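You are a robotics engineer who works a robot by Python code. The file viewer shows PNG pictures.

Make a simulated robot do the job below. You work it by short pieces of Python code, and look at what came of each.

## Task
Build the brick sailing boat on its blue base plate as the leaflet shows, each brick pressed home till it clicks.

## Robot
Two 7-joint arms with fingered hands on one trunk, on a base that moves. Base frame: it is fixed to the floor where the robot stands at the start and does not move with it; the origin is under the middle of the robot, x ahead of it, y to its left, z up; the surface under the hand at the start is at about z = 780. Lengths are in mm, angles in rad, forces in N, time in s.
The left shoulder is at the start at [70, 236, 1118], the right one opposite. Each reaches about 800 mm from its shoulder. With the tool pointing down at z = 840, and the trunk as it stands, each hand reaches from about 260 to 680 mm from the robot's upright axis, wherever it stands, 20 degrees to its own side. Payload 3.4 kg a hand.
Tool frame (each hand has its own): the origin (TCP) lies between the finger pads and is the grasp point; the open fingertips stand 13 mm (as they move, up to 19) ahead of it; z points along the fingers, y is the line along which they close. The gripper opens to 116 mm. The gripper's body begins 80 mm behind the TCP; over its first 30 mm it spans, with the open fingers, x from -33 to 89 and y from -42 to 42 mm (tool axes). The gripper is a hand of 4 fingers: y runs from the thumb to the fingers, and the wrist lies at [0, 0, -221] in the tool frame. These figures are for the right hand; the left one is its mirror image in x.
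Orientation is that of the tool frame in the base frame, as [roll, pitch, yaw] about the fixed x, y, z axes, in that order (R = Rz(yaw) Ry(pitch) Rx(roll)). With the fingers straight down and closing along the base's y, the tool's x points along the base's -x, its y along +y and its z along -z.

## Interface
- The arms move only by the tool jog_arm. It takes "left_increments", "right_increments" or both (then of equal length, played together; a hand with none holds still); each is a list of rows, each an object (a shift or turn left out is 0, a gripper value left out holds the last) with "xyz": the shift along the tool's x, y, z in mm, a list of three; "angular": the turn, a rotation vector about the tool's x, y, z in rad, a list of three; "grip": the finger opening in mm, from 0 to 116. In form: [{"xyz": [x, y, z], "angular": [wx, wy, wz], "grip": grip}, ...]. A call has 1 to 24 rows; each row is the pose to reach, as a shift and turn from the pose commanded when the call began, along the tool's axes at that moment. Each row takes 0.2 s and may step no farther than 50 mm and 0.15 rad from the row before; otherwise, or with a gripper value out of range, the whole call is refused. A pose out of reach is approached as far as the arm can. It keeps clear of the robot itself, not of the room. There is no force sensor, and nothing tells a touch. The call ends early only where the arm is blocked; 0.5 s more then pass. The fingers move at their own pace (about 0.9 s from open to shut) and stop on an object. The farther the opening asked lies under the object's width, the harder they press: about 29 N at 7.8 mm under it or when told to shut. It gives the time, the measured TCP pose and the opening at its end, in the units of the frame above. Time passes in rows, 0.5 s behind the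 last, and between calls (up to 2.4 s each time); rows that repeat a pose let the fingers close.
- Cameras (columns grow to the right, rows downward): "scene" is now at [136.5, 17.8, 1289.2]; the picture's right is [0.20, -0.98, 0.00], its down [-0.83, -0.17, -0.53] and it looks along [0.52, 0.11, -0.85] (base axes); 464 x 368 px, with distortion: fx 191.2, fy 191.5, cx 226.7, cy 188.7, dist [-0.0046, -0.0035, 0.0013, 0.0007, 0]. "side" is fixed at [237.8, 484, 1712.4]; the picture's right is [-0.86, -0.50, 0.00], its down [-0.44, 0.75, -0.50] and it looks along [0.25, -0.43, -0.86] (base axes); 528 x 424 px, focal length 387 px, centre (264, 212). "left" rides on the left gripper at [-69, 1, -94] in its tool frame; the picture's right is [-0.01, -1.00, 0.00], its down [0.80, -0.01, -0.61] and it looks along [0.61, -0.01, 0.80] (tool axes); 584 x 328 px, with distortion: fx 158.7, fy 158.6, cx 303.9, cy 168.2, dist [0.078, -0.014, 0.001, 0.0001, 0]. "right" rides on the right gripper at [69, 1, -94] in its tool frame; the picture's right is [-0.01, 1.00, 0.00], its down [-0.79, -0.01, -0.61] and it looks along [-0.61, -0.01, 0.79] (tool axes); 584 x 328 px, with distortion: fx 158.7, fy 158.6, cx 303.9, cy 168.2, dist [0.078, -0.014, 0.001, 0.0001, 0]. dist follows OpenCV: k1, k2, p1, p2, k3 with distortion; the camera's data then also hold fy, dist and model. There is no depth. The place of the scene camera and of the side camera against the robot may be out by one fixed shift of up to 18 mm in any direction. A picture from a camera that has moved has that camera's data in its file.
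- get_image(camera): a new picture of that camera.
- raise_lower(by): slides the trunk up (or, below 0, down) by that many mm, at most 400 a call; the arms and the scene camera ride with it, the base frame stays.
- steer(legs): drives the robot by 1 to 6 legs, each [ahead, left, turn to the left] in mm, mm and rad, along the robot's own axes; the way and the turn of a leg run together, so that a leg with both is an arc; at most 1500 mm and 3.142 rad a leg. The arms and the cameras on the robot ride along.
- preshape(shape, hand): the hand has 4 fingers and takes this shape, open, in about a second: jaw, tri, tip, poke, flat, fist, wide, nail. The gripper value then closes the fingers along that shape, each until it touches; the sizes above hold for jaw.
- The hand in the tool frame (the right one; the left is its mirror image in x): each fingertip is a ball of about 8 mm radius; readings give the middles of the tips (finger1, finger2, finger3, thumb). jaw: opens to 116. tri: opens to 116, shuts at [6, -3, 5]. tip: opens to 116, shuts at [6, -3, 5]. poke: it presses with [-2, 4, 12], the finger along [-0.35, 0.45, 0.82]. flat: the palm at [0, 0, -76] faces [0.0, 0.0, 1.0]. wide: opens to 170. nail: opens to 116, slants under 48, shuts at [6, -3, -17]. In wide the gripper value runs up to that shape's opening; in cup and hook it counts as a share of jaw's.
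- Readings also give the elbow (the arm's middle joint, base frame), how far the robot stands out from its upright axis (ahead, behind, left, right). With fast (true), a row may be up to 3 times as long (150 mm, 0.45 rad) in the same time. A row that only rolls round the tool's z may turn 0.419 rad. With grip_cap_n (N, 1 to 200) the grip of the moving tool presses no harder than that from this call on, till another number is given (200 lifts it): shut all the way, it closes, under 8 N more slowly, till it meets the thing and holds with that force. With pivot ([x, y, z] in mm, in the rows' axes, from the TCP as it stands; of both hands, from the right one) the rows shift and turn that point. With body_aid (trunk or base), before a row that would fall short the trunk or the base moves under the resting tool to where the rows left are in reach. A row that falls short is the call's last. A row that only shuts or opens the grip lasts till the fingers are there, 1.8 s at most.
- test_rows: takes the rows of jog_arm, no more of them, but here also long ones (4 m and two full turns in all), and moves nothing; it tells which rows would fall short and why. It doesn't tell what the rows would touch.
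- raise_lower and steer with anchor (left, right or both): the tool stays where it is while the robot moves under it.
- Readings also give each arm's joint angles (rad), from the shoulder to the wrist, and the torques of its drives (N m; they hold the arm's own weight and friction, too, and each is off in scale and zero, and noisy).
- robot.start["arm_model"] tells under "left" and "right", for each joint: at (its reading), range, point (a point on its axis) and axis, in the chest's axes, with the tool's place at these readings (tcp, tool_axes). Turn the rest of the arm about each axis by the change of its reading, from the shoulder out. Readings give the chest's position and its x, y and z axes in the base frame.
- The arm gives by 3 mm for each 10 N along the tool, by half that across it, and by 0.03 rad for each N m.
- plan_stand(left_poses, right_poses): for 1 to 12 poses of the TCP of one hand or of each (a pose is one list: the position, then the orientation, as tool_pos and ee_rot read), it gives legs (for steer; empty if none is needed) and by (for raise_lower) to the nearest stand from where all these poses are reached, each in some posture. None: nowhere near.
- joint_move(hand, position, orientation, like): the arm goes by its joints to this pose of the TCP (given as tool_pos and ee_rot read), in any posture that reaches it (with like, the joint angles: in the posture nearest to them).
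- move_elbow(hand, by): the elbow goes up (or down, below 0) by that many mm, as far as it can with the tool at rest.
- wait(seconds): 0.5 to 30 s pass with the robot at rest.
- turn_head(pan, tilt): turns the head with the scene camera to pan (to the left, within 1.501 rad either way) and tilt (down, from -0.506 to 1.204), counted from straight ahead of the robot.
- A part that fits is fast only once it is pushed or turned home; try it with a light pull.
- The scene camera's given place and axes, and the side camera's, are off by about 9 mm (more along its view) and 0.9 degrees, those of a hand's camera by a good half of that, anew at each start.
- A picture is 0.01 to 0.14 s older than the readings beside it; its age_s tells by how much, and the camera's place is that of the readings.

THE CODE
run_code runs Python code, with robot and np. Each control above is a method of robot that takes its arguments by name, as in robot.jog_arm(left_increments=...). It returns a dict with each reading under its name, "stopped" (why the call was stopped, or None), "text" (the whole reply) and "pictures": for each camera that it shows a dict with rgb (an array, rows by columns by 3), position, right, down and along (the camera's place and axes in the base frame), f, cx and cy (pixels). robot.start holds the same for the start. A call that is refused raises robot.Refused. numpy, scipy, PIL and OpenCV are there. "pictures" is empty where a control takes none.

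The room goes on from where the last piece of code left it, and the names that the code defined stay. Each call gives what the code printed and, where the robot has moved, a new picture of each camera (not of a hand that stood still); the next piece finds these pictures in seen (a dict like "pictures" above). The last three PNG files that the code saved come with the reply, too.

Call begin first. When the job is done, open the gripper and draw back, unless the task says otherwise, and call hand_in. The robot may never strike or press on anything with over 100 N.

Request:
begin()

```text
The code runs in /workdir/runs/start0.
time: 0.0
left_tool_pos: [373.1, 263.7, 1053.2]
left_ee_rot: [3.141, -0.004, 3.142]
left_opening: 116.0
left_shape: jaw
left_fingertips: [[-19.5, 66.8, 4.8], [19.3, 65.8, 5.0], [18.9, -66.4, 5.5], [-18.7, -66.5, 5.0]]
left_joint angles: [1.625, 1.164, -1.091, 2.094, 1.873, -2.011, 2.574]
left_joint torques: [9.25, 0.62, 5.41, -0.41, 0.09, 0.1, -0.04]
left_elbow: [201.8, 478.3, 1138.3]
right_tool_pos: [389.4, -129.2, 1012.6]
right_ee_rot: [-3.14, -0.002, 3.141]
right_opening: 116.0
right_shape: jaw
right_fingertips: [[19.2, 66.2, 4.9], [-18.8, 66.1, 5.7], [-19.6, -65.8, 5.0], [18.4, -65.9, 5.0]]
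right_joint angles: [1.44, 0.688, -1.047, 2.032, -1.463, 2.009, 2.911]
right_joint torques: [14.15, -0.26, 3.27, -0.36, 0.02, -0.02, -0.16]
right_elbow: [292.6, -390.8, 1100.2]
trunk travel left (down, up): [-625.0, 315.0]
robot x, y, heading: [1.9, 1.5, 0.002]
stands out: [468.0, 263.0, 549.0, 462.0]
chest position: [3.4, 0.4, 1118.0]
chest axes: [[1.0, 0.0, -0.0025], [0.0, 1.0, -0.0005], [0.0025, 0.0005, 1.0]]
head pan, tilt: [0.202, 1.014]
at 0 s; pictures: scene, right, left, side
```

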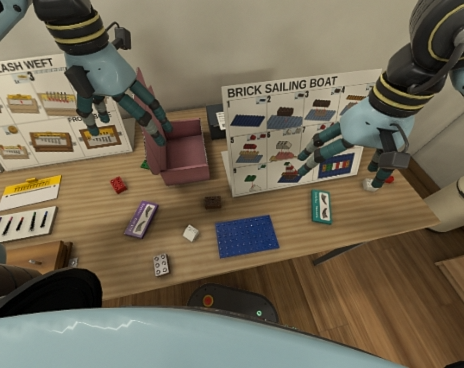

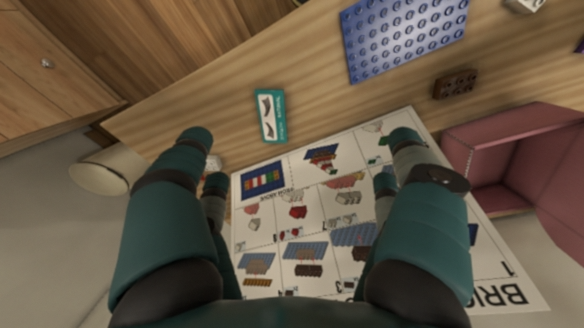

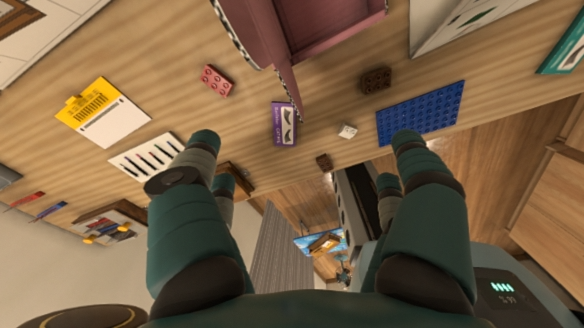

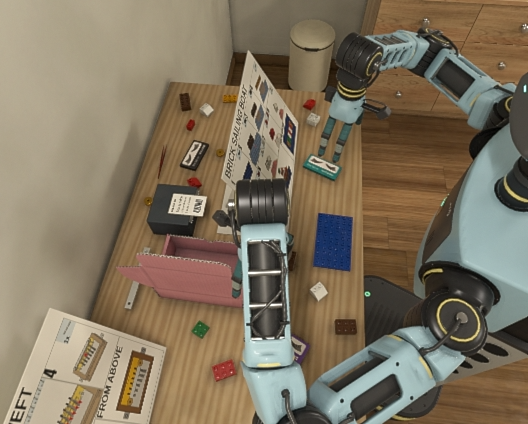

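```python
import cv2, numpy as np
from PIL import Image
def save(pic,name,s=3,crop=None):
    im=pic['rgb'] if isinstance(pic,dict) else pic
    if crop is not None:
        x0,y0,x1,y1=crop; im=im[y0:y1,x0:x1]
    im=cv2.resize(im,None,fx=s,fy=s,interpolation=cv2.INTER_CUBIC)
    Image.fromarray(im).save(name)
print(robot.start.keys())
P=robot.start['pictures']
for k in P: print(k,{a:b for a,b in P[k].items() if a!='rgb'})
print(robot.start['arm_model'])
save(P['scene'],'a.png',3)
save(P['side'],'b.png',3)
save(P['right'],'c.png',3)
```

```text
dict_keys(['stopped', 'text', 'time', 'left_tool_pos', 'left_ee_rot', 'left_opening', 'left_shape', 'left_fingertips', 'left_joint angles', 'left_joint torques', 'left_elbow', 'right_tool_pos', 'right_ee_rot', 'right_opening', 'right_shape', 'right_fingertips', 'right_joint angles', 'right_joint torques', 'right_elbow', 'trunk travel left (down, up)', 'robot x, y, heading', 'stands out', 'chest position', 'chest axes', 'head pan, tilt', 'pictures', 'arm_model'])
scene {'position': array([ 136.5,   17.8, 1289.2]), 'right': array([ 0.2013, -0.9795,  0.    ]), 'down': array([-0.8328, -0.1712, -0.5265]), 'along': array([ 0.5157,  0.106 , -0.8502]), 'f': 191.2, 'cx': 226.7, 'cy': 188.7, 'fy': 191.5, 'dist': array([-0.0046, -0.0035,  0.0013,  0.0007,  0.    ]), 'model': 'radial', 'age_s': 0.045}
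right {'position': array([ 321.9, -130.9, 1107.3]), 'right': array([9.4e-03, 1.0e+00, 5.0e-04]), 'down': array([ 0.7958, -0.0078,  0.6054]), 'along': array([ 0.6054, -0.0053, -0.796 ]), 'f': 158.7, 'cx': 303.9, 'cy': 168.2, 'fy': 158.6, 'dist': array([ 0.078 , -0.014 ,  0.001 ,  0.0001,  0.    ]), 'model': 'radial', 'age_s': 0.025}
left {'position': array([ 441.2,  263.1, 1147.2]), 'right': array([ 1.01e-02, -1.00e+00,  9.00e-04]), 'down': array([-0.7938, -0.0075,  0.608 ]), 'along': array([-0.608 , -0.0068, -0.7938]), 'f': 158.7, 'cx': 303.9, 'cy': 168.2, 'fy': 158.6, 'dist': array([ 0.078 , -0.014 ,  0.001 ,  0.0001,  0.    ]), 'model': 'radial', 'age_s': 0.032}
side {'position': array([ 237.8,  484. , 1712.4]), 'right': array([-0.8636, -0.5041,  0.    ]), 'down': array([-0.436 ,  0.7469, -0.5021]), 'along': array([ 0.2531, -0.4336, -0.8648]), 'f': 386.6, 'cx': 264.0, 'cy': 212.0, 'age_s': 0.059}
{'left': {'at': [1.62438, 1.16396, -1.09135, 2.09422, 1.87326, -2.01027, 2.57488], 'range': [[-1.15192, 2.96706], [-0.40143, 2.56563], [-2.56563, 2.56563], [0.03491, 2.51327], [-2.86234, 2.86234], [-2.00713, 2.00713], [-3.00197, 3.00197]], 'point': [[67.2, 168.6, 0.3], [67.2, 235.5, 0.4], [99.7, 310.9, 2.2], [197.9, 476.6, 21.1], [266.1, 420.2, 70.4], [366.1, 262.7, 158.5], [366.3, 262.7, 103.5]], 'axis': [[0.0, -1.0, -0.0005], [-0.056, -0.0005, 0.9984], [-0.3951, -0.9183, -0.0226], [0.4727, -0.1821, -0.8622], [-0.4847, 0.7634, -0.4269], [-0.8434, -0.5373, -0.0033], [-0.0037, -0.0003, 1.0]], 'slides': [False, False, False, False, False, False, False], 'tcp': [366.9, 262.8, -62.9], 'tool_axes': [[-1.0, -0.0005, -0.0037], [-0.0005, 1.0, 0.0003], [0.0037, 0.0003, -1.0]]}, 'right': {'at': [1.44059, 0.68853, -1.0465, 2.03121, -1.46276, 2.00957, 2.91051], 'range': [[-1.15192, 2.96706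], [-0.40143, 2.56563], [-2.56563, 2.56563], [0.03491, 2.51327], [-2.86234, 2.86234], [-2.00713, 2.00713], [-3.00197, 3.00197]], 'point': [[67.2, -169.8, 0.2], [67.2, -236.7, 0.1], [130.1, -288.8, -8.0], [294.2, -391.3, -14.6], [341.6, -313.5, 29.7], [384.0, -131.7, 117.7], [384.2, -131.7, 62.7]], 'axis': [[0.0, -1.0, -0.0005], [-0.1273, 0.0005, -0.9919], [0.7659, -0.6353, -0.0986], [-0.2053, -0.387, 0.8989], [0.2055, 0.881, 0.4262], [-0.9735, 0.2288, -0.0037], [0.004, 0.0005, -1.0]], 'slides': [False, False, False, False, False, False, False], 'tcp': [384.9, -131.6, -103.8], 'tool_axes': [[-1.0, -0.0001, -0.004], [-0.0002, 1.0, 0.0005], [0.004, 0.0005, -1.0]]}}
at 0 s; pictures: a.png, b.png, c.png
```

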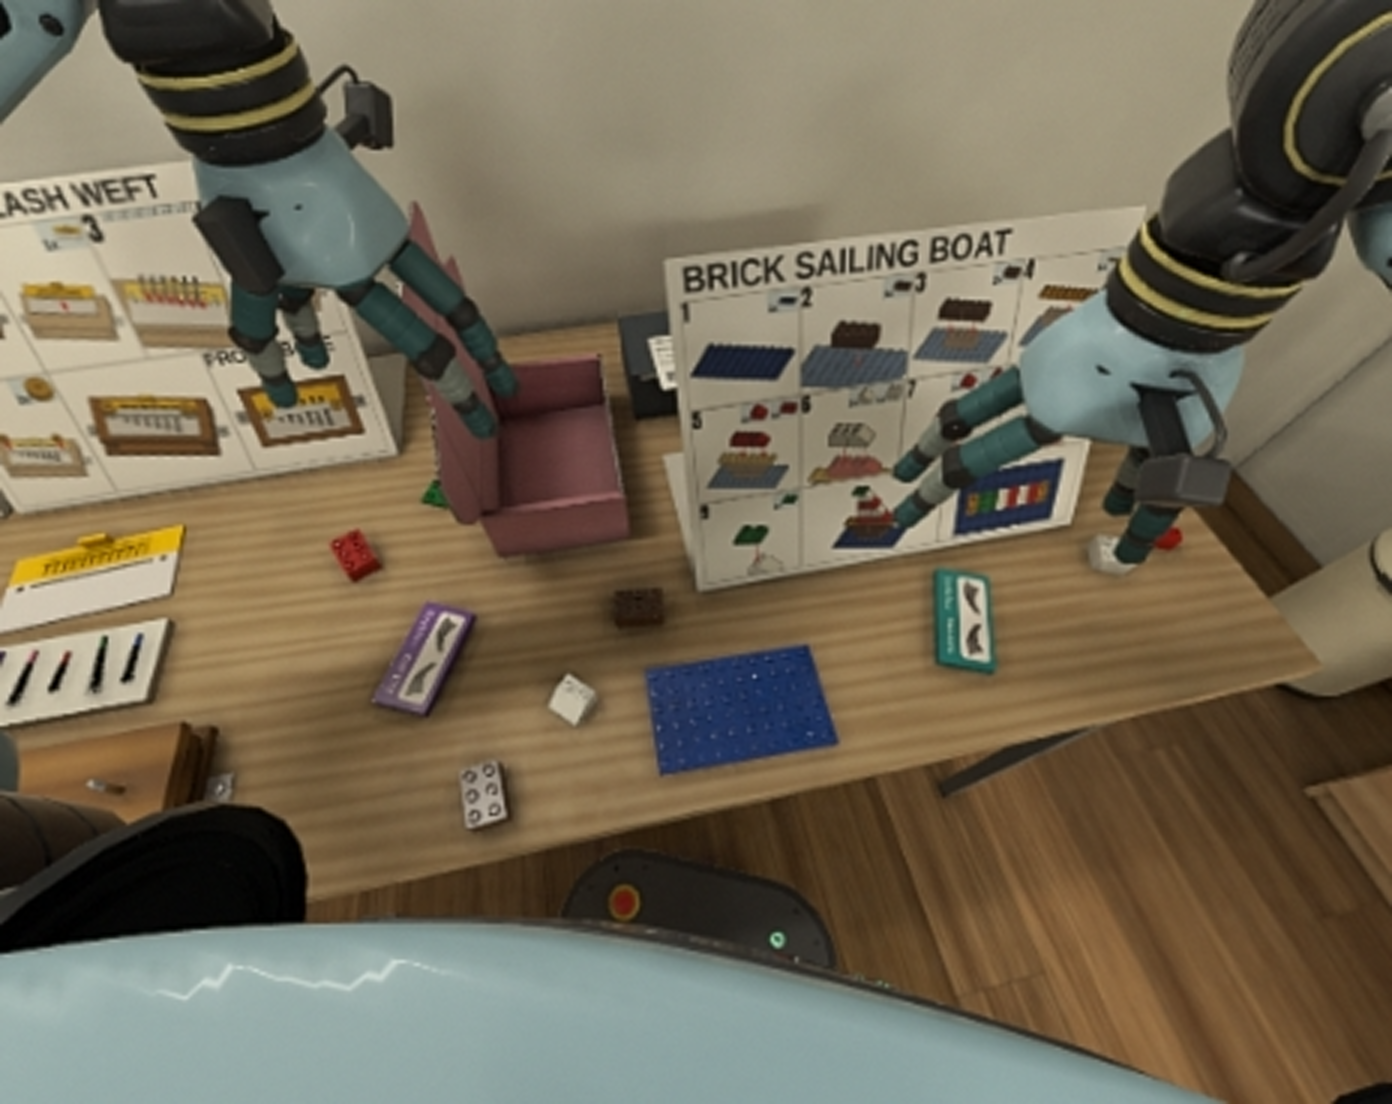

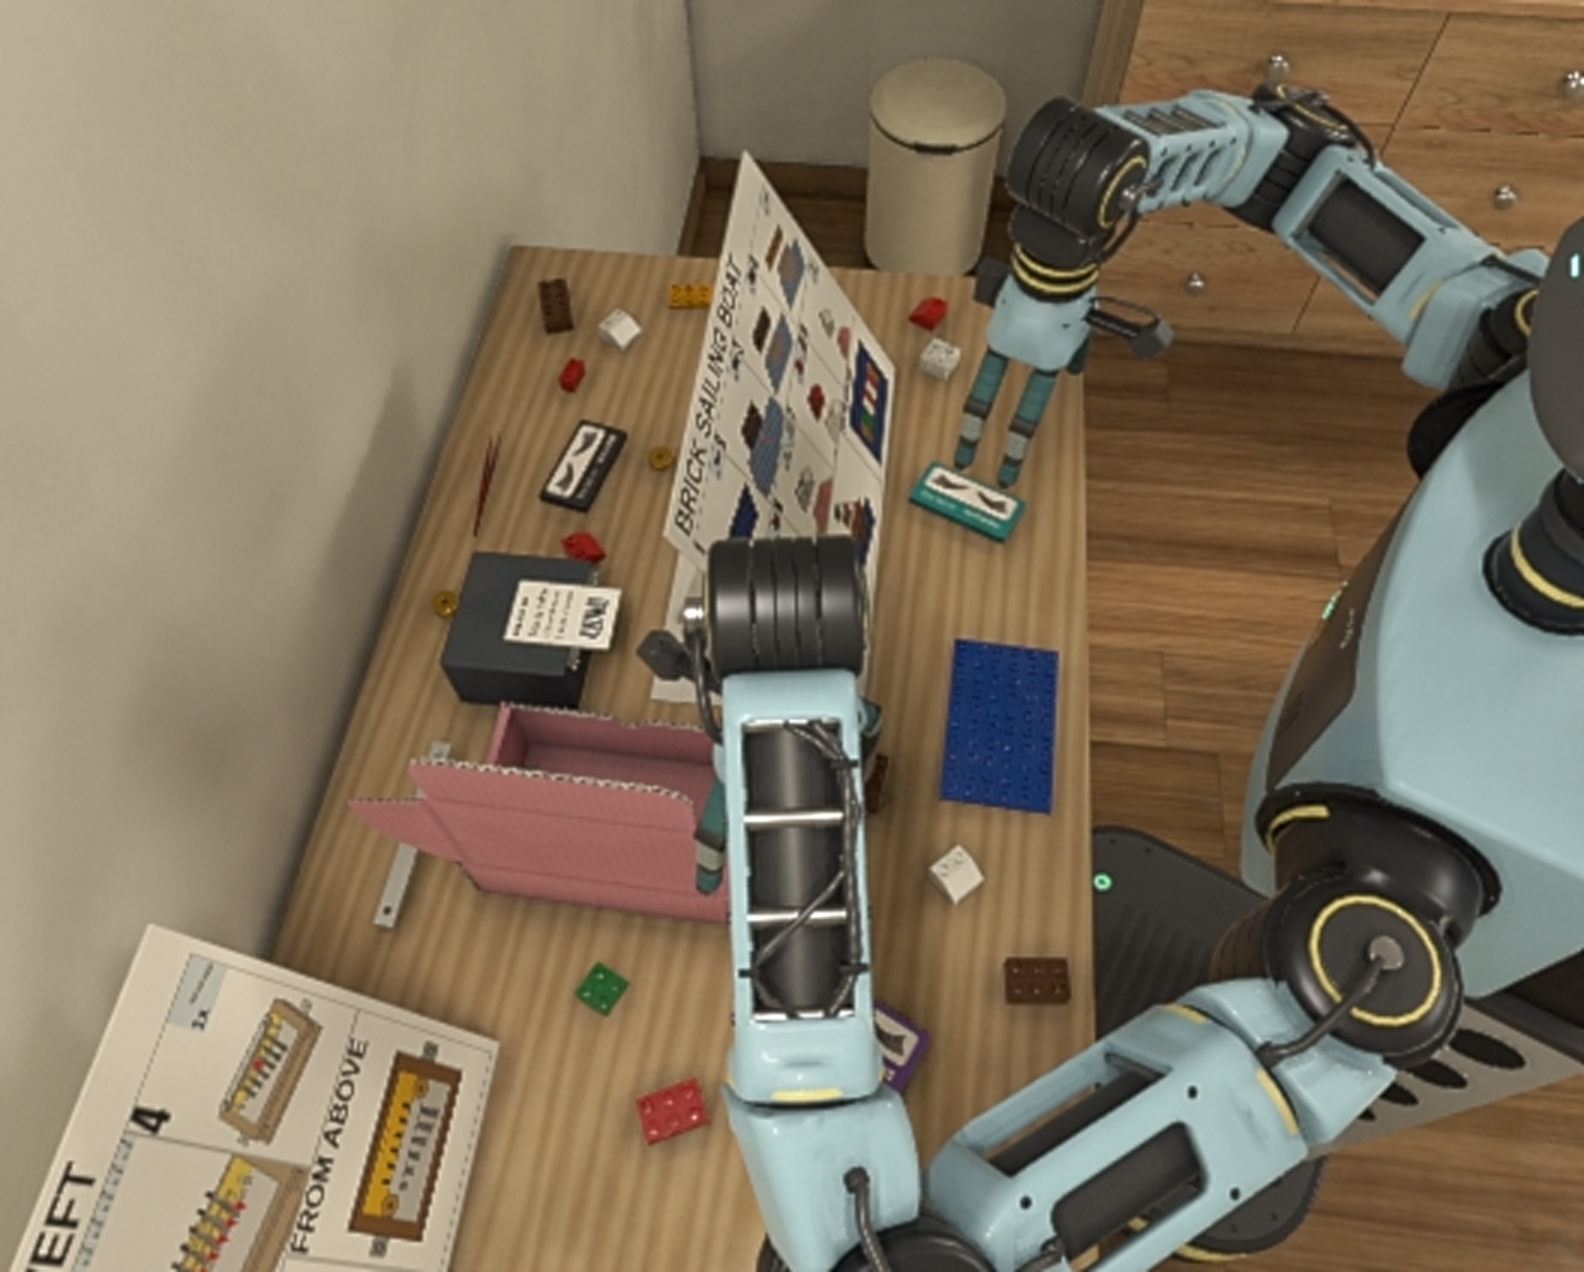

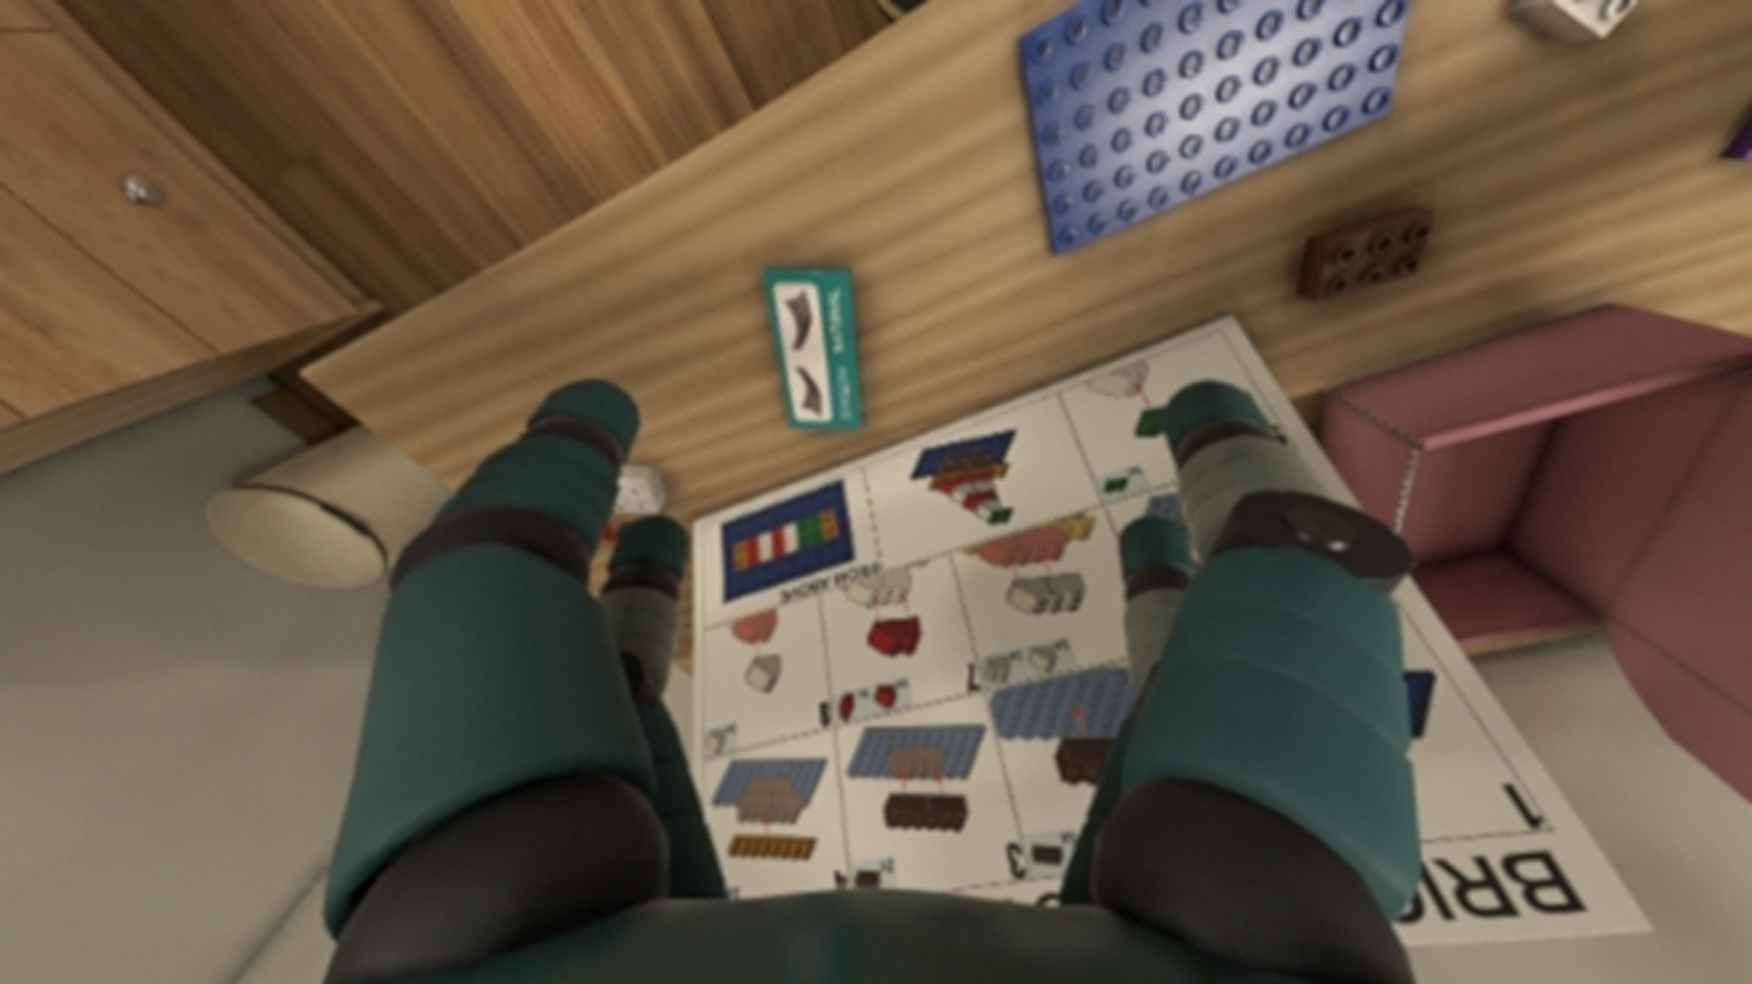

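```python
from scipy.spatial.transform import Rotation as Rot
np.set_printoptions(precision=2,suppress=True,linewidth=160)
def KD(p):
    K=np.array([[p['f'],0,p['cx']],[0,p.get('fy',p['f']),p['cy']],[0,0,1.]])
    D=np.array(p.get('dist',np.zeros(5)),float)
    return K,D
def Rc(p):
    R=np.array([p['right'],p['down'],p['along']],float).T
    u,s,vt=np.linalg.svd(R); return u@vt
def ray(p,uv):
    K,D=KD(p)
    uv=np.array(uv,float).reshape(-1,1,2)
    n=cv2.undistortPointsIter(uv,K,D,None,None,(3,100,1e-9)).reshape(-1,2)
    d=np.c_[n,np.ones(len(n))]@Rc(p).T
    return d/np.linalg.norm(d,axis=1)[:,None]
def bp(p,uv,z=780.):
    d=ray(p,uv); o=np.array(p['position'],float)
    t=(z-o[2])/d[:,2]
    r=o+d*t[:,None]
    return r if len(r)>1 else r[0]
def proj(p,X):
    K,D=KD(p)
    X=np.array(X,float).reshape(-1,3)
    Xc=(X-np.array(p['position'],float))@Rc(p)
    x=Xc[:,0]/Xc[:,2]; y=Xc[:,1]/Xc[:,2]
    r2=x*x+y*y
    k=1+D[0]*r2+D[1]*r2**2+D[4]*r2**3
    xd=x*k+2*D[2]*x*y+D[3]*(r2+2*x*x); yd=y*k+D[2]*(r2+2*y*y)+2*D[3]*x*y
    uv=np.c_[K[0,0]*xd+K[0,2],K[1,1]*yd+K[1,2]]
    uv[(Xc[:,2]<=1)|(r2>5)]=-1e4
    return uv
def tri(obs):
    A=np.zeros((3,3));b=np.zeros(3)
    for p,uv in obs:
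        d=ray(p,uv)[0];o=np.array(p['position'],float)
        M=np.eye(3)-np.outer(d,d);A+=M;b+=M@o
    X=np.linalg.solve(A,b)
    return X,[float(np.linalg.norm(proj(p,X)[0]-np.array(uv))) for p,uv in obs]
def ortho(p,c,ex,ey,w,h,s):
    # image centred on c, columns along ex, rows along ey, w x h mm, s px/mm
    W,H=int(w*s),int(h*s)
    u,v=np.meshgrid((np.arange(W)-W/2+.5)/s,(np.arange(H)-H/2+.5)/s)
    X=np.array(c,float)+u[...,None]*np.array(ex,float)+v[...,None]*np.array(ey,float)
    uv=proj(p,X.reshape(-1,3)).reshape(H,W,2).astype(np.float32)
    return cv2.remap(p['rgb'],uv[...,0],uv[...,1],cv2.INTER_CUBIC)
P0=robot.start['pictures']
def s3(x,y): return ((x+.5)/3-.5,(y+.5)/3-.5)
sc,sd=P0['scene'],P0['side']
for n,a,b in [('plate FL',(646,669),(942,799)),('plate FR',(808,646),(957,640)),('plate NR',(838,743),(1058,652)),('plate NL',(661,773),(1051,812)),
  ('leaf TL',(665,259),(666,535)),('leaf TR',(1144,207),(746,150)),('leaf BR',(1072,524),(895,370)),('white',(572,697),(957,872)),('brown',(484,794),(1037,979)),('red',(355,553),(672,1110))]:
    print(n,tri([(sc,s3(*a)),(sd,s3(*b))]),bp(sc,s3(*a)),bp(sd,s3(*b)))
print('leaf BL',bp(sc,s3(699,591)))
print('table',bp(sc,[s3(1322,668),s3(310,900)]),bp(sd,[s3(511,246),s3(1083,280),s3(1093,1030),s3(275,950)]))
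im=ortho(sd,[500,100,780],[0,-1,0],[-1,0,0],1400,900,1)
Image.fromarray(im).save('a.png')
im=ortho(sc,[500,100,780],[0,-1,0],[-1,0,0],1400,900,1)
Image.fromarray(im).save('b.png')
```

```text
plate FL (array([321.9 ,  91.66, 786.93]), [1.5214906048568744, 1.6458065840323255]) [328.48  90.98 780.  ] [318.84  91.02 780.  ]
plate FR (array([377.61, -54.2 , 787.66]), [0.5228569534162769, 0.5367816871657166]) [382.68 -56.21 780.  ] [377.6  -57.46 780.  ]
plate NR (array([291.63, -87.34, 790.12]), [0.36015606246698423, 0.34023173984330446]) [295.63 -90.01 780.  ] [291.46 -92.94 780.  ]
plate NL (array([235.57,  56.94, 787.37]), [1.1236363002676237, 1.092445564394848]) [239.62  56.57 780.  ] [233.05  54.7  780.  ]
leaf TL (array([ 555.74,  118.08, 1039.58]), [0.8730012981616452, 0.8999120565063806]) [997.45 220.77 780.  ] [676.38 -20.56 780.  ]
leaf TR (array([ 723.62, -265.44, 1038.13]), [0.037458861462741085, 0.027814931722129406]) [1327.49 -556.85  780.  ] [ 909.55 -552.2   780.  ]
leaf BR (array([ 582.79, -324.02,  782.96]), [0.5103862371136806, 0.45377707877502976]) [ 586.62 -327.65  780.  ] [ 583.17 -324.77  780.  ]
white (array([280.81, 147.71, 796.4 ]), [1.108252959445164, 1.1824823627772008]) [288.42 151.09 780.  ] [278.94 142.93 780.  ]
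brown (array([188.71, 193.91, 794.75]), [1.2739365504568723, 1.2500375323645594]) [193.03 198.49 780.  ] [185.2  189.95 780.  ]
red (array([383.78, 416.76, 791.05]), [1.2590923932818228, 1.7233700286946143]) [393.06 424.73 780.  ] [381.99 417.38 780.  ]
leaf BL [421.05  57.69 780.  ]
table [[ 458.66 -537.79  780.  ]
 [  92.71  301.35  780.  ]] [[1055.61 -270.48  780.  ]
 [ 462.76 -552.49  780.  ]
 [ 131.48  203.88  780.  ]
 [ 723.58  477.58  780.  ]]
at 0 s; pictures: a.png, b.png
```

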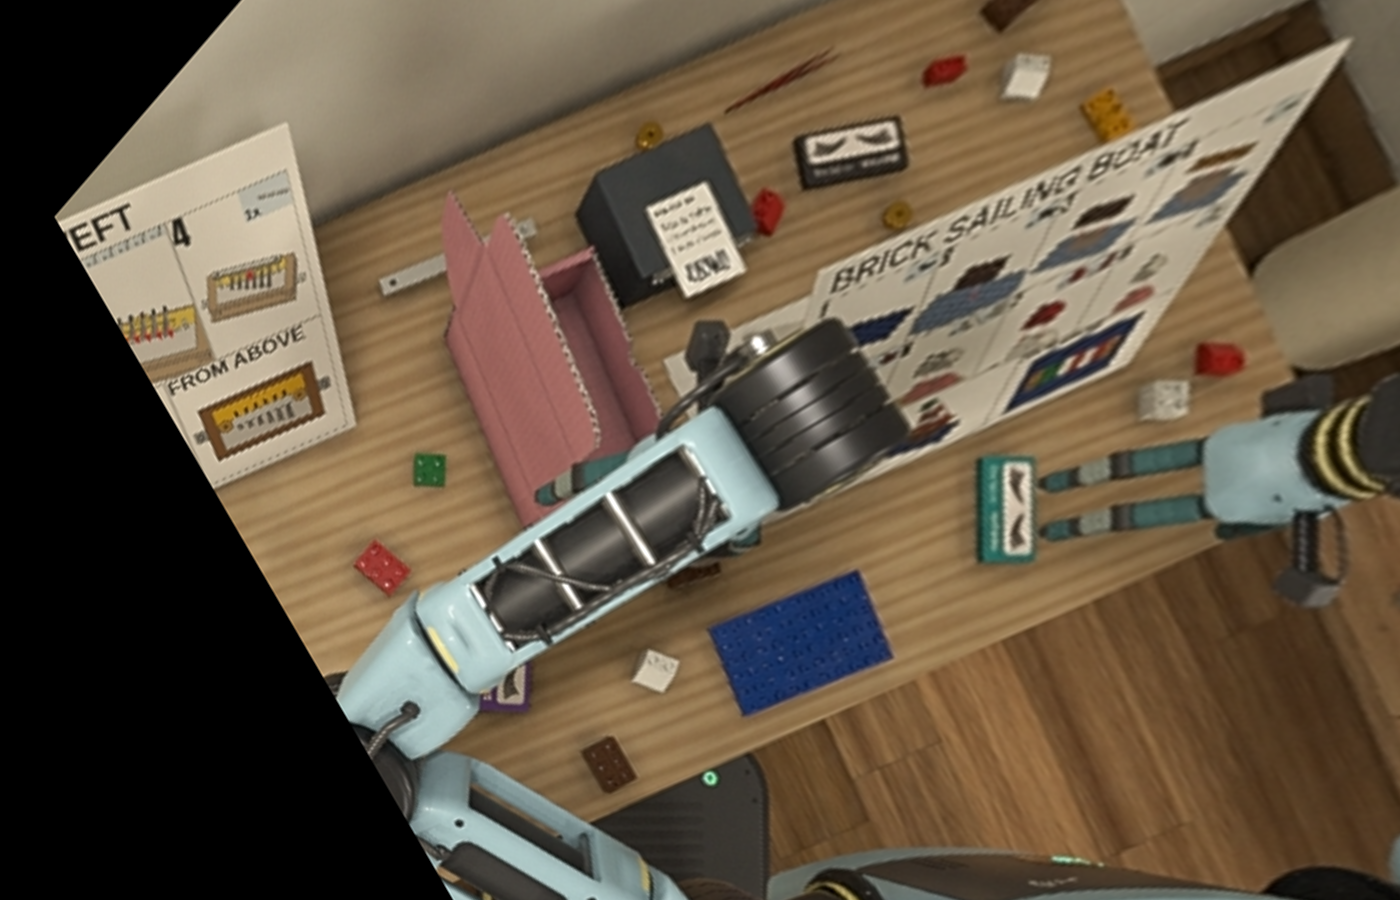

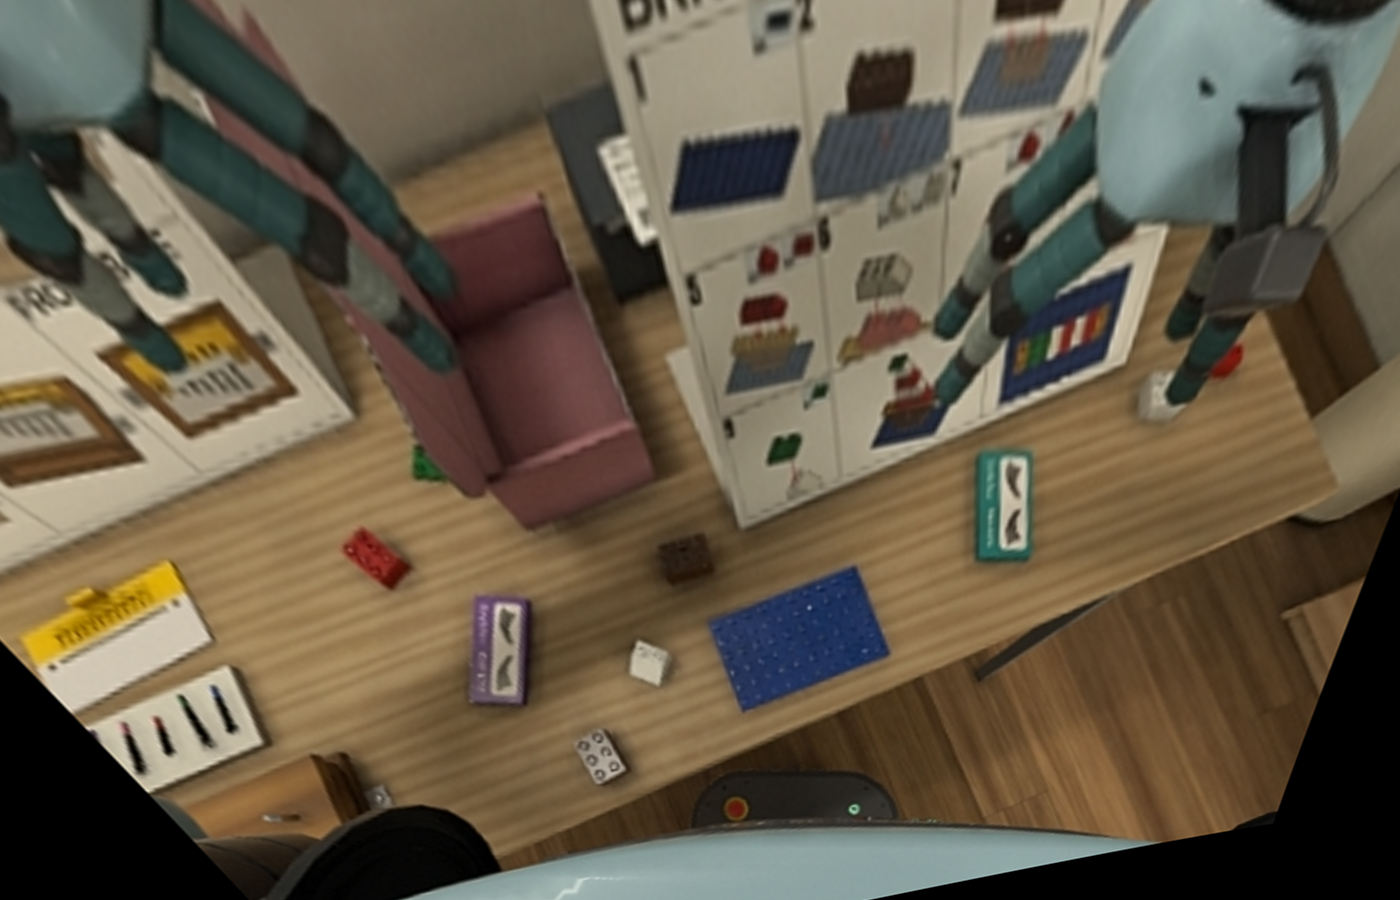

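```python
TH=0.405
U=np.array([np.cos(TH),np.sin(TH),0]);V=np.array([-np.sin(TH),np.cos(TH),0]);Z=np.array([0,0,1.])
def T(u,v,z): return u*U+v*V+z*Z
def toT(X): 
    X=np.array(X); return np.stack([X@U,X@V,X[...,2]],-1)
S=dict(robot.start)
def upd(r):
    for k,v in r.items():
        if k!='pictures': S[k]=v
    if r.get('stopped'): print('STOPPED:',r['stopped'])
    return r
def pose(h): return np.array(S[h+'_tool_pos'],float),Rot.from_euler('xyz',S[h+'_ee_rot']).as_matrix()
def eul(R): return Rot.from_matrix(R).as_euler('xyz').tolist()
def mkrows(h,way,step=40.,astep=0.12,grip=None):
    p0,R0=pose(h); rows=[]; pa,Ra=p0,R0
    for pb,Rb in way:
        pb=np.array(pb,float)
        if Rb is None: Rb=Ra
        w=Rot.from_matrix(Ra.T@Rb).as_rotvec()
        n=max(1,int(np.ceil(max(np.linalg.norm(pb-pa)/step,np.linalg.norm(w)/astep))))
        for i in range(1,n+1):
            p=pa+(pb-pa)*i/n; R=Ra@Rot.from_rotvec(w*i/n).as_matrix()
            rows.append((p,R))
        pa,Ra=pb,Rb
    return rows
def relrows(p0,R0,rows,grip=None):
    out=[]
    for p,R in rows:
        d={'xyz':(R0.T@(p-p0)).tolist(),'angular':Rot.from_matrix(R0.T@R).as_rotvec().tolist()}
        if grip is not None: d['grip']=float(grip)
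        out.append(d)
    return out
def go(h,way,step=40.,astep=0.12,grip=None,quiet=False,**kw):
    rows=mkrows(h,way,step,astep)
    p0,R0=pose(h)
    for i in range(0,len(rows),24):
        ch=rows[i:i+24]
        r=upd(robot.jog_arm(**{h+'_increments':relrows(p0,R0,ch,grip)},**kw))
        p0,R0=ch[-1]
        p,R=pose(h)
        e=np.linalg.norm(p-p0); ea=np.linalg.norm(Rot.from_matrix(R.T@R0).as_rotvec())
        if r.get('stopped') or e>8 or ea>0.06:
            print('SHORT',e,ea,r['text'][:400]); return r
    if not quiet: print(h,'at T',toT(p),'err',(p-p0),'ang',round(ea,4),'open',S[h+'_opening'])
    return r
def test(h,way):
    p0,R0=pose(h)
    rows=[(np.array(p,float),R0 if R is None else R) for p,R in way]
    r=robot.test_rows(**{h+'_increments':relrows(p0,R0,rows)})
    return r['text']
def img(c):
    r=robot.get_image(camera=c); return r['pictures'][c]
def Rdown(yaw,tilt=0.):
    # yaw measured from the table's depth axis; tilt>0 swings the fingers toward the heading
    return Rot.from_euler('z',TH+yaw).as_matrix()@Rot.from_euler('y',-tilt).as_matrix()@np.diag([-1.,1,-1])
ims=[]
for pan,tilt in [(-1.2,0.7),(-0.5,0.7),(1.3,0.7)]:
    r=upd(robot.turn_head(pan=pan,tilt=tilt)); print(r['pictures'].keys())
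    ims.append(img('scene'))
look0=ims
for p,n in zip(ims,'abc'): save(p,n+'.png',2)
print(r['text'])
```

```text
dict_keys([])
dict_keys([])
dict_keys([])
time: 5.6
left_tool_pos: [373.3, 263.8, 1053.0]
left_ee_rot: [-3.14, -0.004, 3.142]
left_opening: 116.0
left_shape: jaw
left_fingertips: [[-19.5, 66.8, 4.8], [19.3, 65.8, 5.0], [18.9, -66.4, 5.5], [-18.7, -66.5, 5.0]]
left_joint angles: [1.623, 1.164, -1.091, 2.093, 1.873, -2.011, 2.574]
left_joint torques: [9.3, 0.39, 5.64, -0.31, 0.11, 0.15, -0.02]
left_elbow: [201.8, 478.3, 1138.3]
right_tool_pos: [389.6, -129.3, 1012.7]
right_ee_rot: [-3.139, -0.002, 3.141]
right_opening: 116.0
right_shape: jaw
right_fingertips: [[19.2, 66.2, 4.9], [-18.8, 66.1, 5.7], [-19.6, -65.8, 5.0], [18.4, -65.9, 5.0]]
right_joint angles: [1.442, 0.688, -1.047, 2.03, -1.463, 2.011, 2.909]
right_joint torques: [13.99, -0.14, 3.48, -0.38, 0.0, -0.01, -0.22]
right_elbow: [292.6, -390.8, 1100.2]
trunk travel left (down, up): [-625.0, 315.0]
robot x, y, heading: [1.9, 1.5, 0.002]
stands out: [468.0, 263.0, 549.0, 462.0]
chest position: [3.3, 0.4, 1118.0]
chest axes: [[1.0, 0.0, -0.0024], [0.0, 1.0, -0.0005], [0.0024, 0.0005, 1.0]]
head pan, tilt: [1.3, 0.7]
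at 6 s; pictures: scene, side, a.png, b.png, c.png
```

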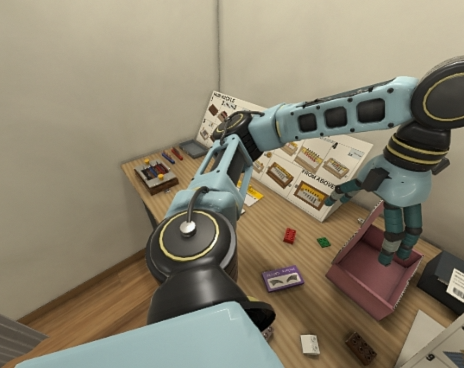

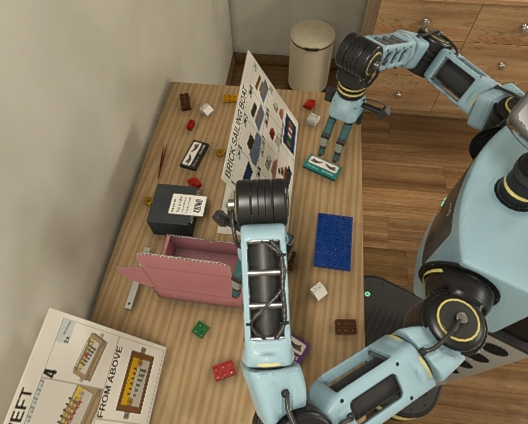

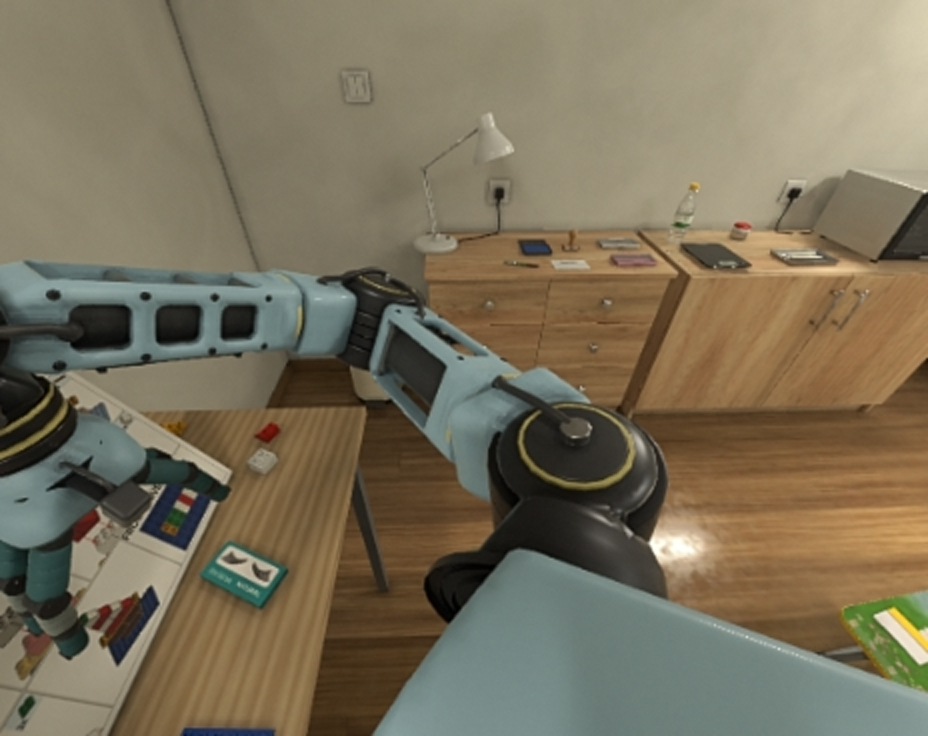

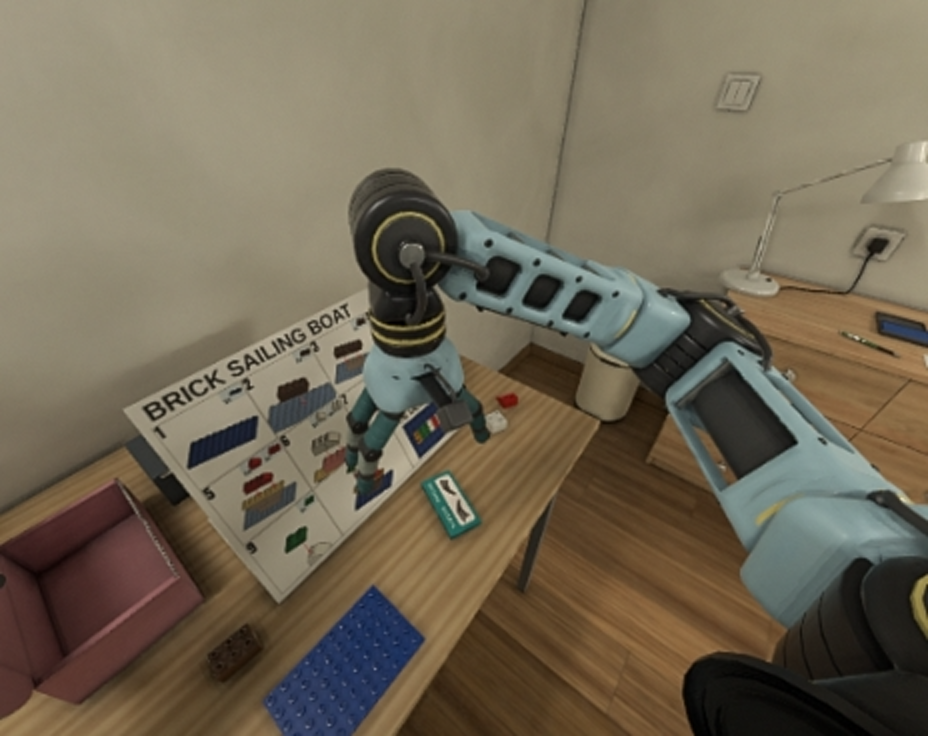

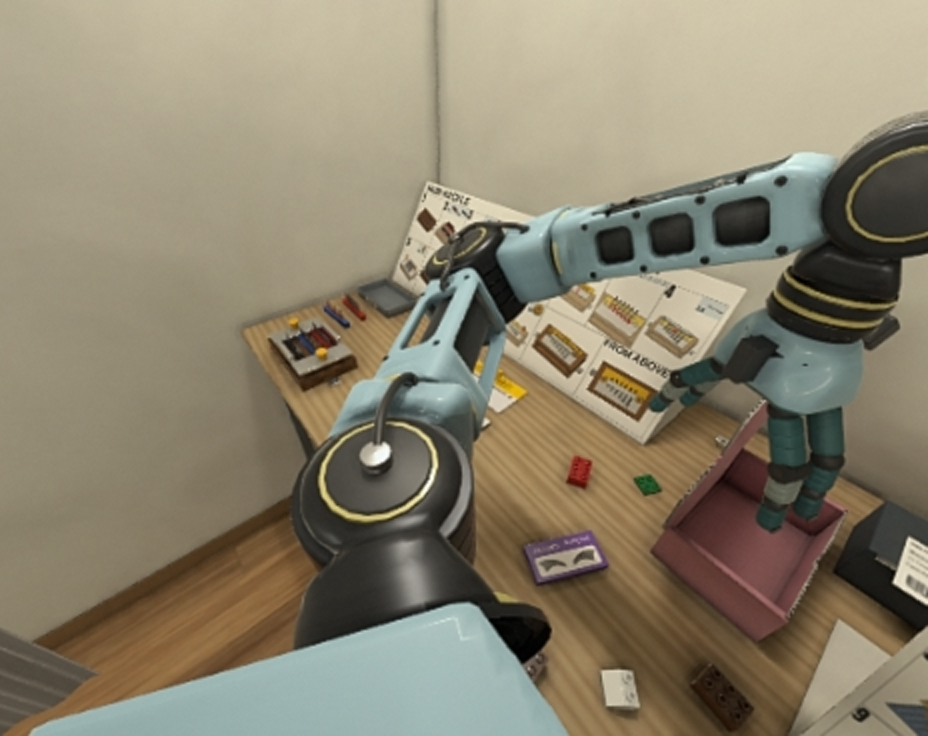

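```python
def s2(x,y): return ((x+.5)/2-.5,(y+.5)/2-.5)
p=look0[0]
print('cab floor',toT(bp(p,[s2(630,412),s2(875,408)],0)))
p=look0[1]
print('corner',toT(bp(p,[s2(532,358),s2(600,420),s2(647,463),s2(524,590)],0)))
print('side',toT(bp(sd,[s3(700,185),s3(920,280),s3(1300,335)],0)))
print('table',toT(bp(sd,[s3(511,246),s3(1083,280),s3(1093,1030),s3(275,950)])))
for n,uv in [('brown24',(555,303)),('white sl',(620,330)),('orange',(690,296)),('red12',(571,374)),('red sl',(583,548)),('red sl2',(929,313)),('white22',(939,359)),('green',(602,988)),('red23',(672,1110)),('brown23',(1037,979)),('whitesl',(957,872))]:
    print(n,toT(bp(sd,s3(*uv),795)))
print(toT(np.array([[555.7,118,1039.6],[723.6,-265.4,1038],[582.8,-324,783],[421,57.7,780],[307,2,787]])))
print(toT(pose('right')[0]),toT(pose('left')[0]))
for v in (-210,-320,-430):
  for tilt in (0.5,0.8):
    print(v,tilt,test('right',[(T(410,v,950),Rdown(0,tilt))]))
```

```text
cab floor [[ -854.58 -1410.79     0.  ]
 [-2090.38 -1402.14     0.  ]]
corner [[  837.08 -1746.28    -0.  ]
 [  345.27 -1519.41     0.  ]
 [   91.81 -1402.11     0.  ]
 [  246.38  -640.83     0.  ]]
side [[  877.15 -1754.65     0.  ]
 [  375.2  -1519.52     0.  ]
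 [ -393.95 -1457.96     0.  ]]
table [[ 863.64 -664.53  780.  ]
 [ 207.63 -690.13  780.  ]
 [ 201.17  135.58  780.  ]
 [ 853.22  153.84  780.  ]]
brown24 [ 786.4  -566.18  795.  ]
white sl [ 707.56 -535.13  795.  ]
orange [ 641.05 -595.    795.  ]
red12 [ 746.28 -466.52  795.  ]
red sl [ 686.43 -250.44  795.  ]
red sl2 [ 377.79 -601.57  795.  ]
white22 [ 362.89 -535.45  795.  ]
green [583.41 154.22 795.  ]
red23 [513.83 235.01 795.  ]
brown23 [247.7  105.62 795.  ]
whitesl [314.25  26.76 795.  ]
[[ 557.24 -110.5  1039.6 ]
 [ 560.49 -529.04 1038.  ]
 [ 407.99 -527.42  783.  ]
 [ 409.68 -112.85  780.  ]
 [ 282.95 -119.13  787.  ]]
[ 307.14 -272.35 1012.7 ] [ 447.04   95.37 1053.  ]
-210 0.5 every row is in reach
right fingertips at the last pose, as now bent (base frame): [[420.0, 22.0, 937.0], [450.0, 35.0, 956.0], [502.0, -86.0, 955.0], [472.0, -99.0, 937.0]]
-210 0.8 every row is in reach
right fingertips at the last pose, as now bent (base frame): [[424.0, 24.0, 934.0], [448.0, 34.0, 961.0], [500.0, -87.0, 961.0], [476.0, -97.0, 934.0]]
-320 0.5 every row is in reach
right fingertips at the last pose, as now bent (base frame): [[463.0, -79.0, 937.0], [494.0, -66.0, 955.0], [546.0, -187.0, 955.0], [515.0, -200.0, 937.0]]
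-320 0.8 every row is in reach
right fingertips at the last pose, as now bent (base frame): [[467.0, -77.0, 934.0], [492.0, -67.0, 961.0], [544.0, -188.0, 961.0], [519.0, -198.0, 933.0]]
-430 0.5 every row is in reach
right fingertips at the last pose, as now bent (base frame): [[506.0, -180.0, 937.0], [537.0, -167.0, 955.0], [589.0, -288.0, 955.0], [559.0, -301.0, 937.0]]
-430 0.8 every row is in reach
right fingertips at the last pose, as now bent (base frame): [[511.0, -178.0, 933.0], [535.0, -168.0, 961.0], [587.0, -289.0, 960.0], [563.0, -300.0, 933.0]]
at 6 s; pictures: scene, side
```

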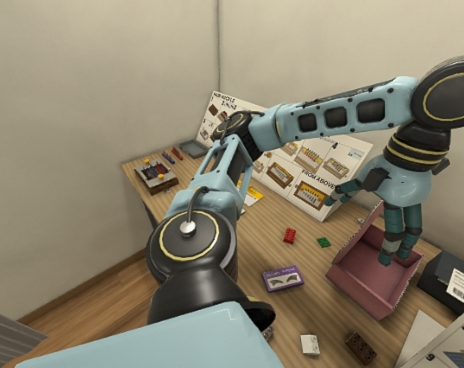

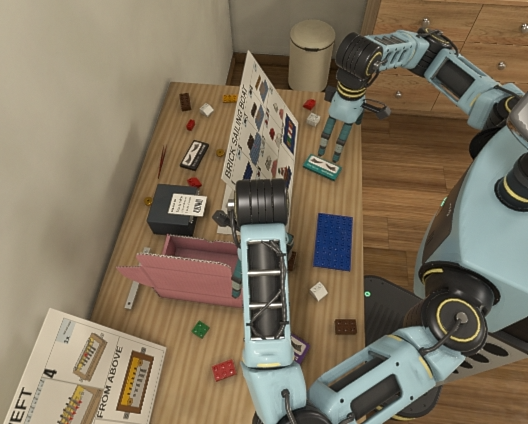

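```python
upd(robot.turn_head(pan=0.1,tilt=0.95))
LS=0.5*U+0.866*Z; LN=-0.866*U+0.5*Z
def leaf(v,s): return T(409,v,781)+s*LS
def campose(h,c,R):
    off=np.array([69. if h=='right' else -69.,1,-94]); return c-R@off
Rl=Rdown(0,0.9)
leafpics={}
def leafrow(row,s,vs):
    for v in vs:
        p=campose('right',leaf(v,s)+155*LN,Rl)
        r=go('right',[(p,Rl)])
        leafpics[(row,v)]=img('right')
leafrow(0,222,[-265])
save(leafpics[(0,-265)],'a.png',2)
Image.fromarray(ortho(leafpics[(0,-265)],leaf(-265,222),-V,-LS,330,150,4.5)).save('b.png')
```

```text
right at T [ 501.4  -268.16 1048.  ] err [ 0.03 -2.33  1.63] ang 0.0018 open 116.0
at 10 s; pictures: scene, right, side, a.png, b.png
```

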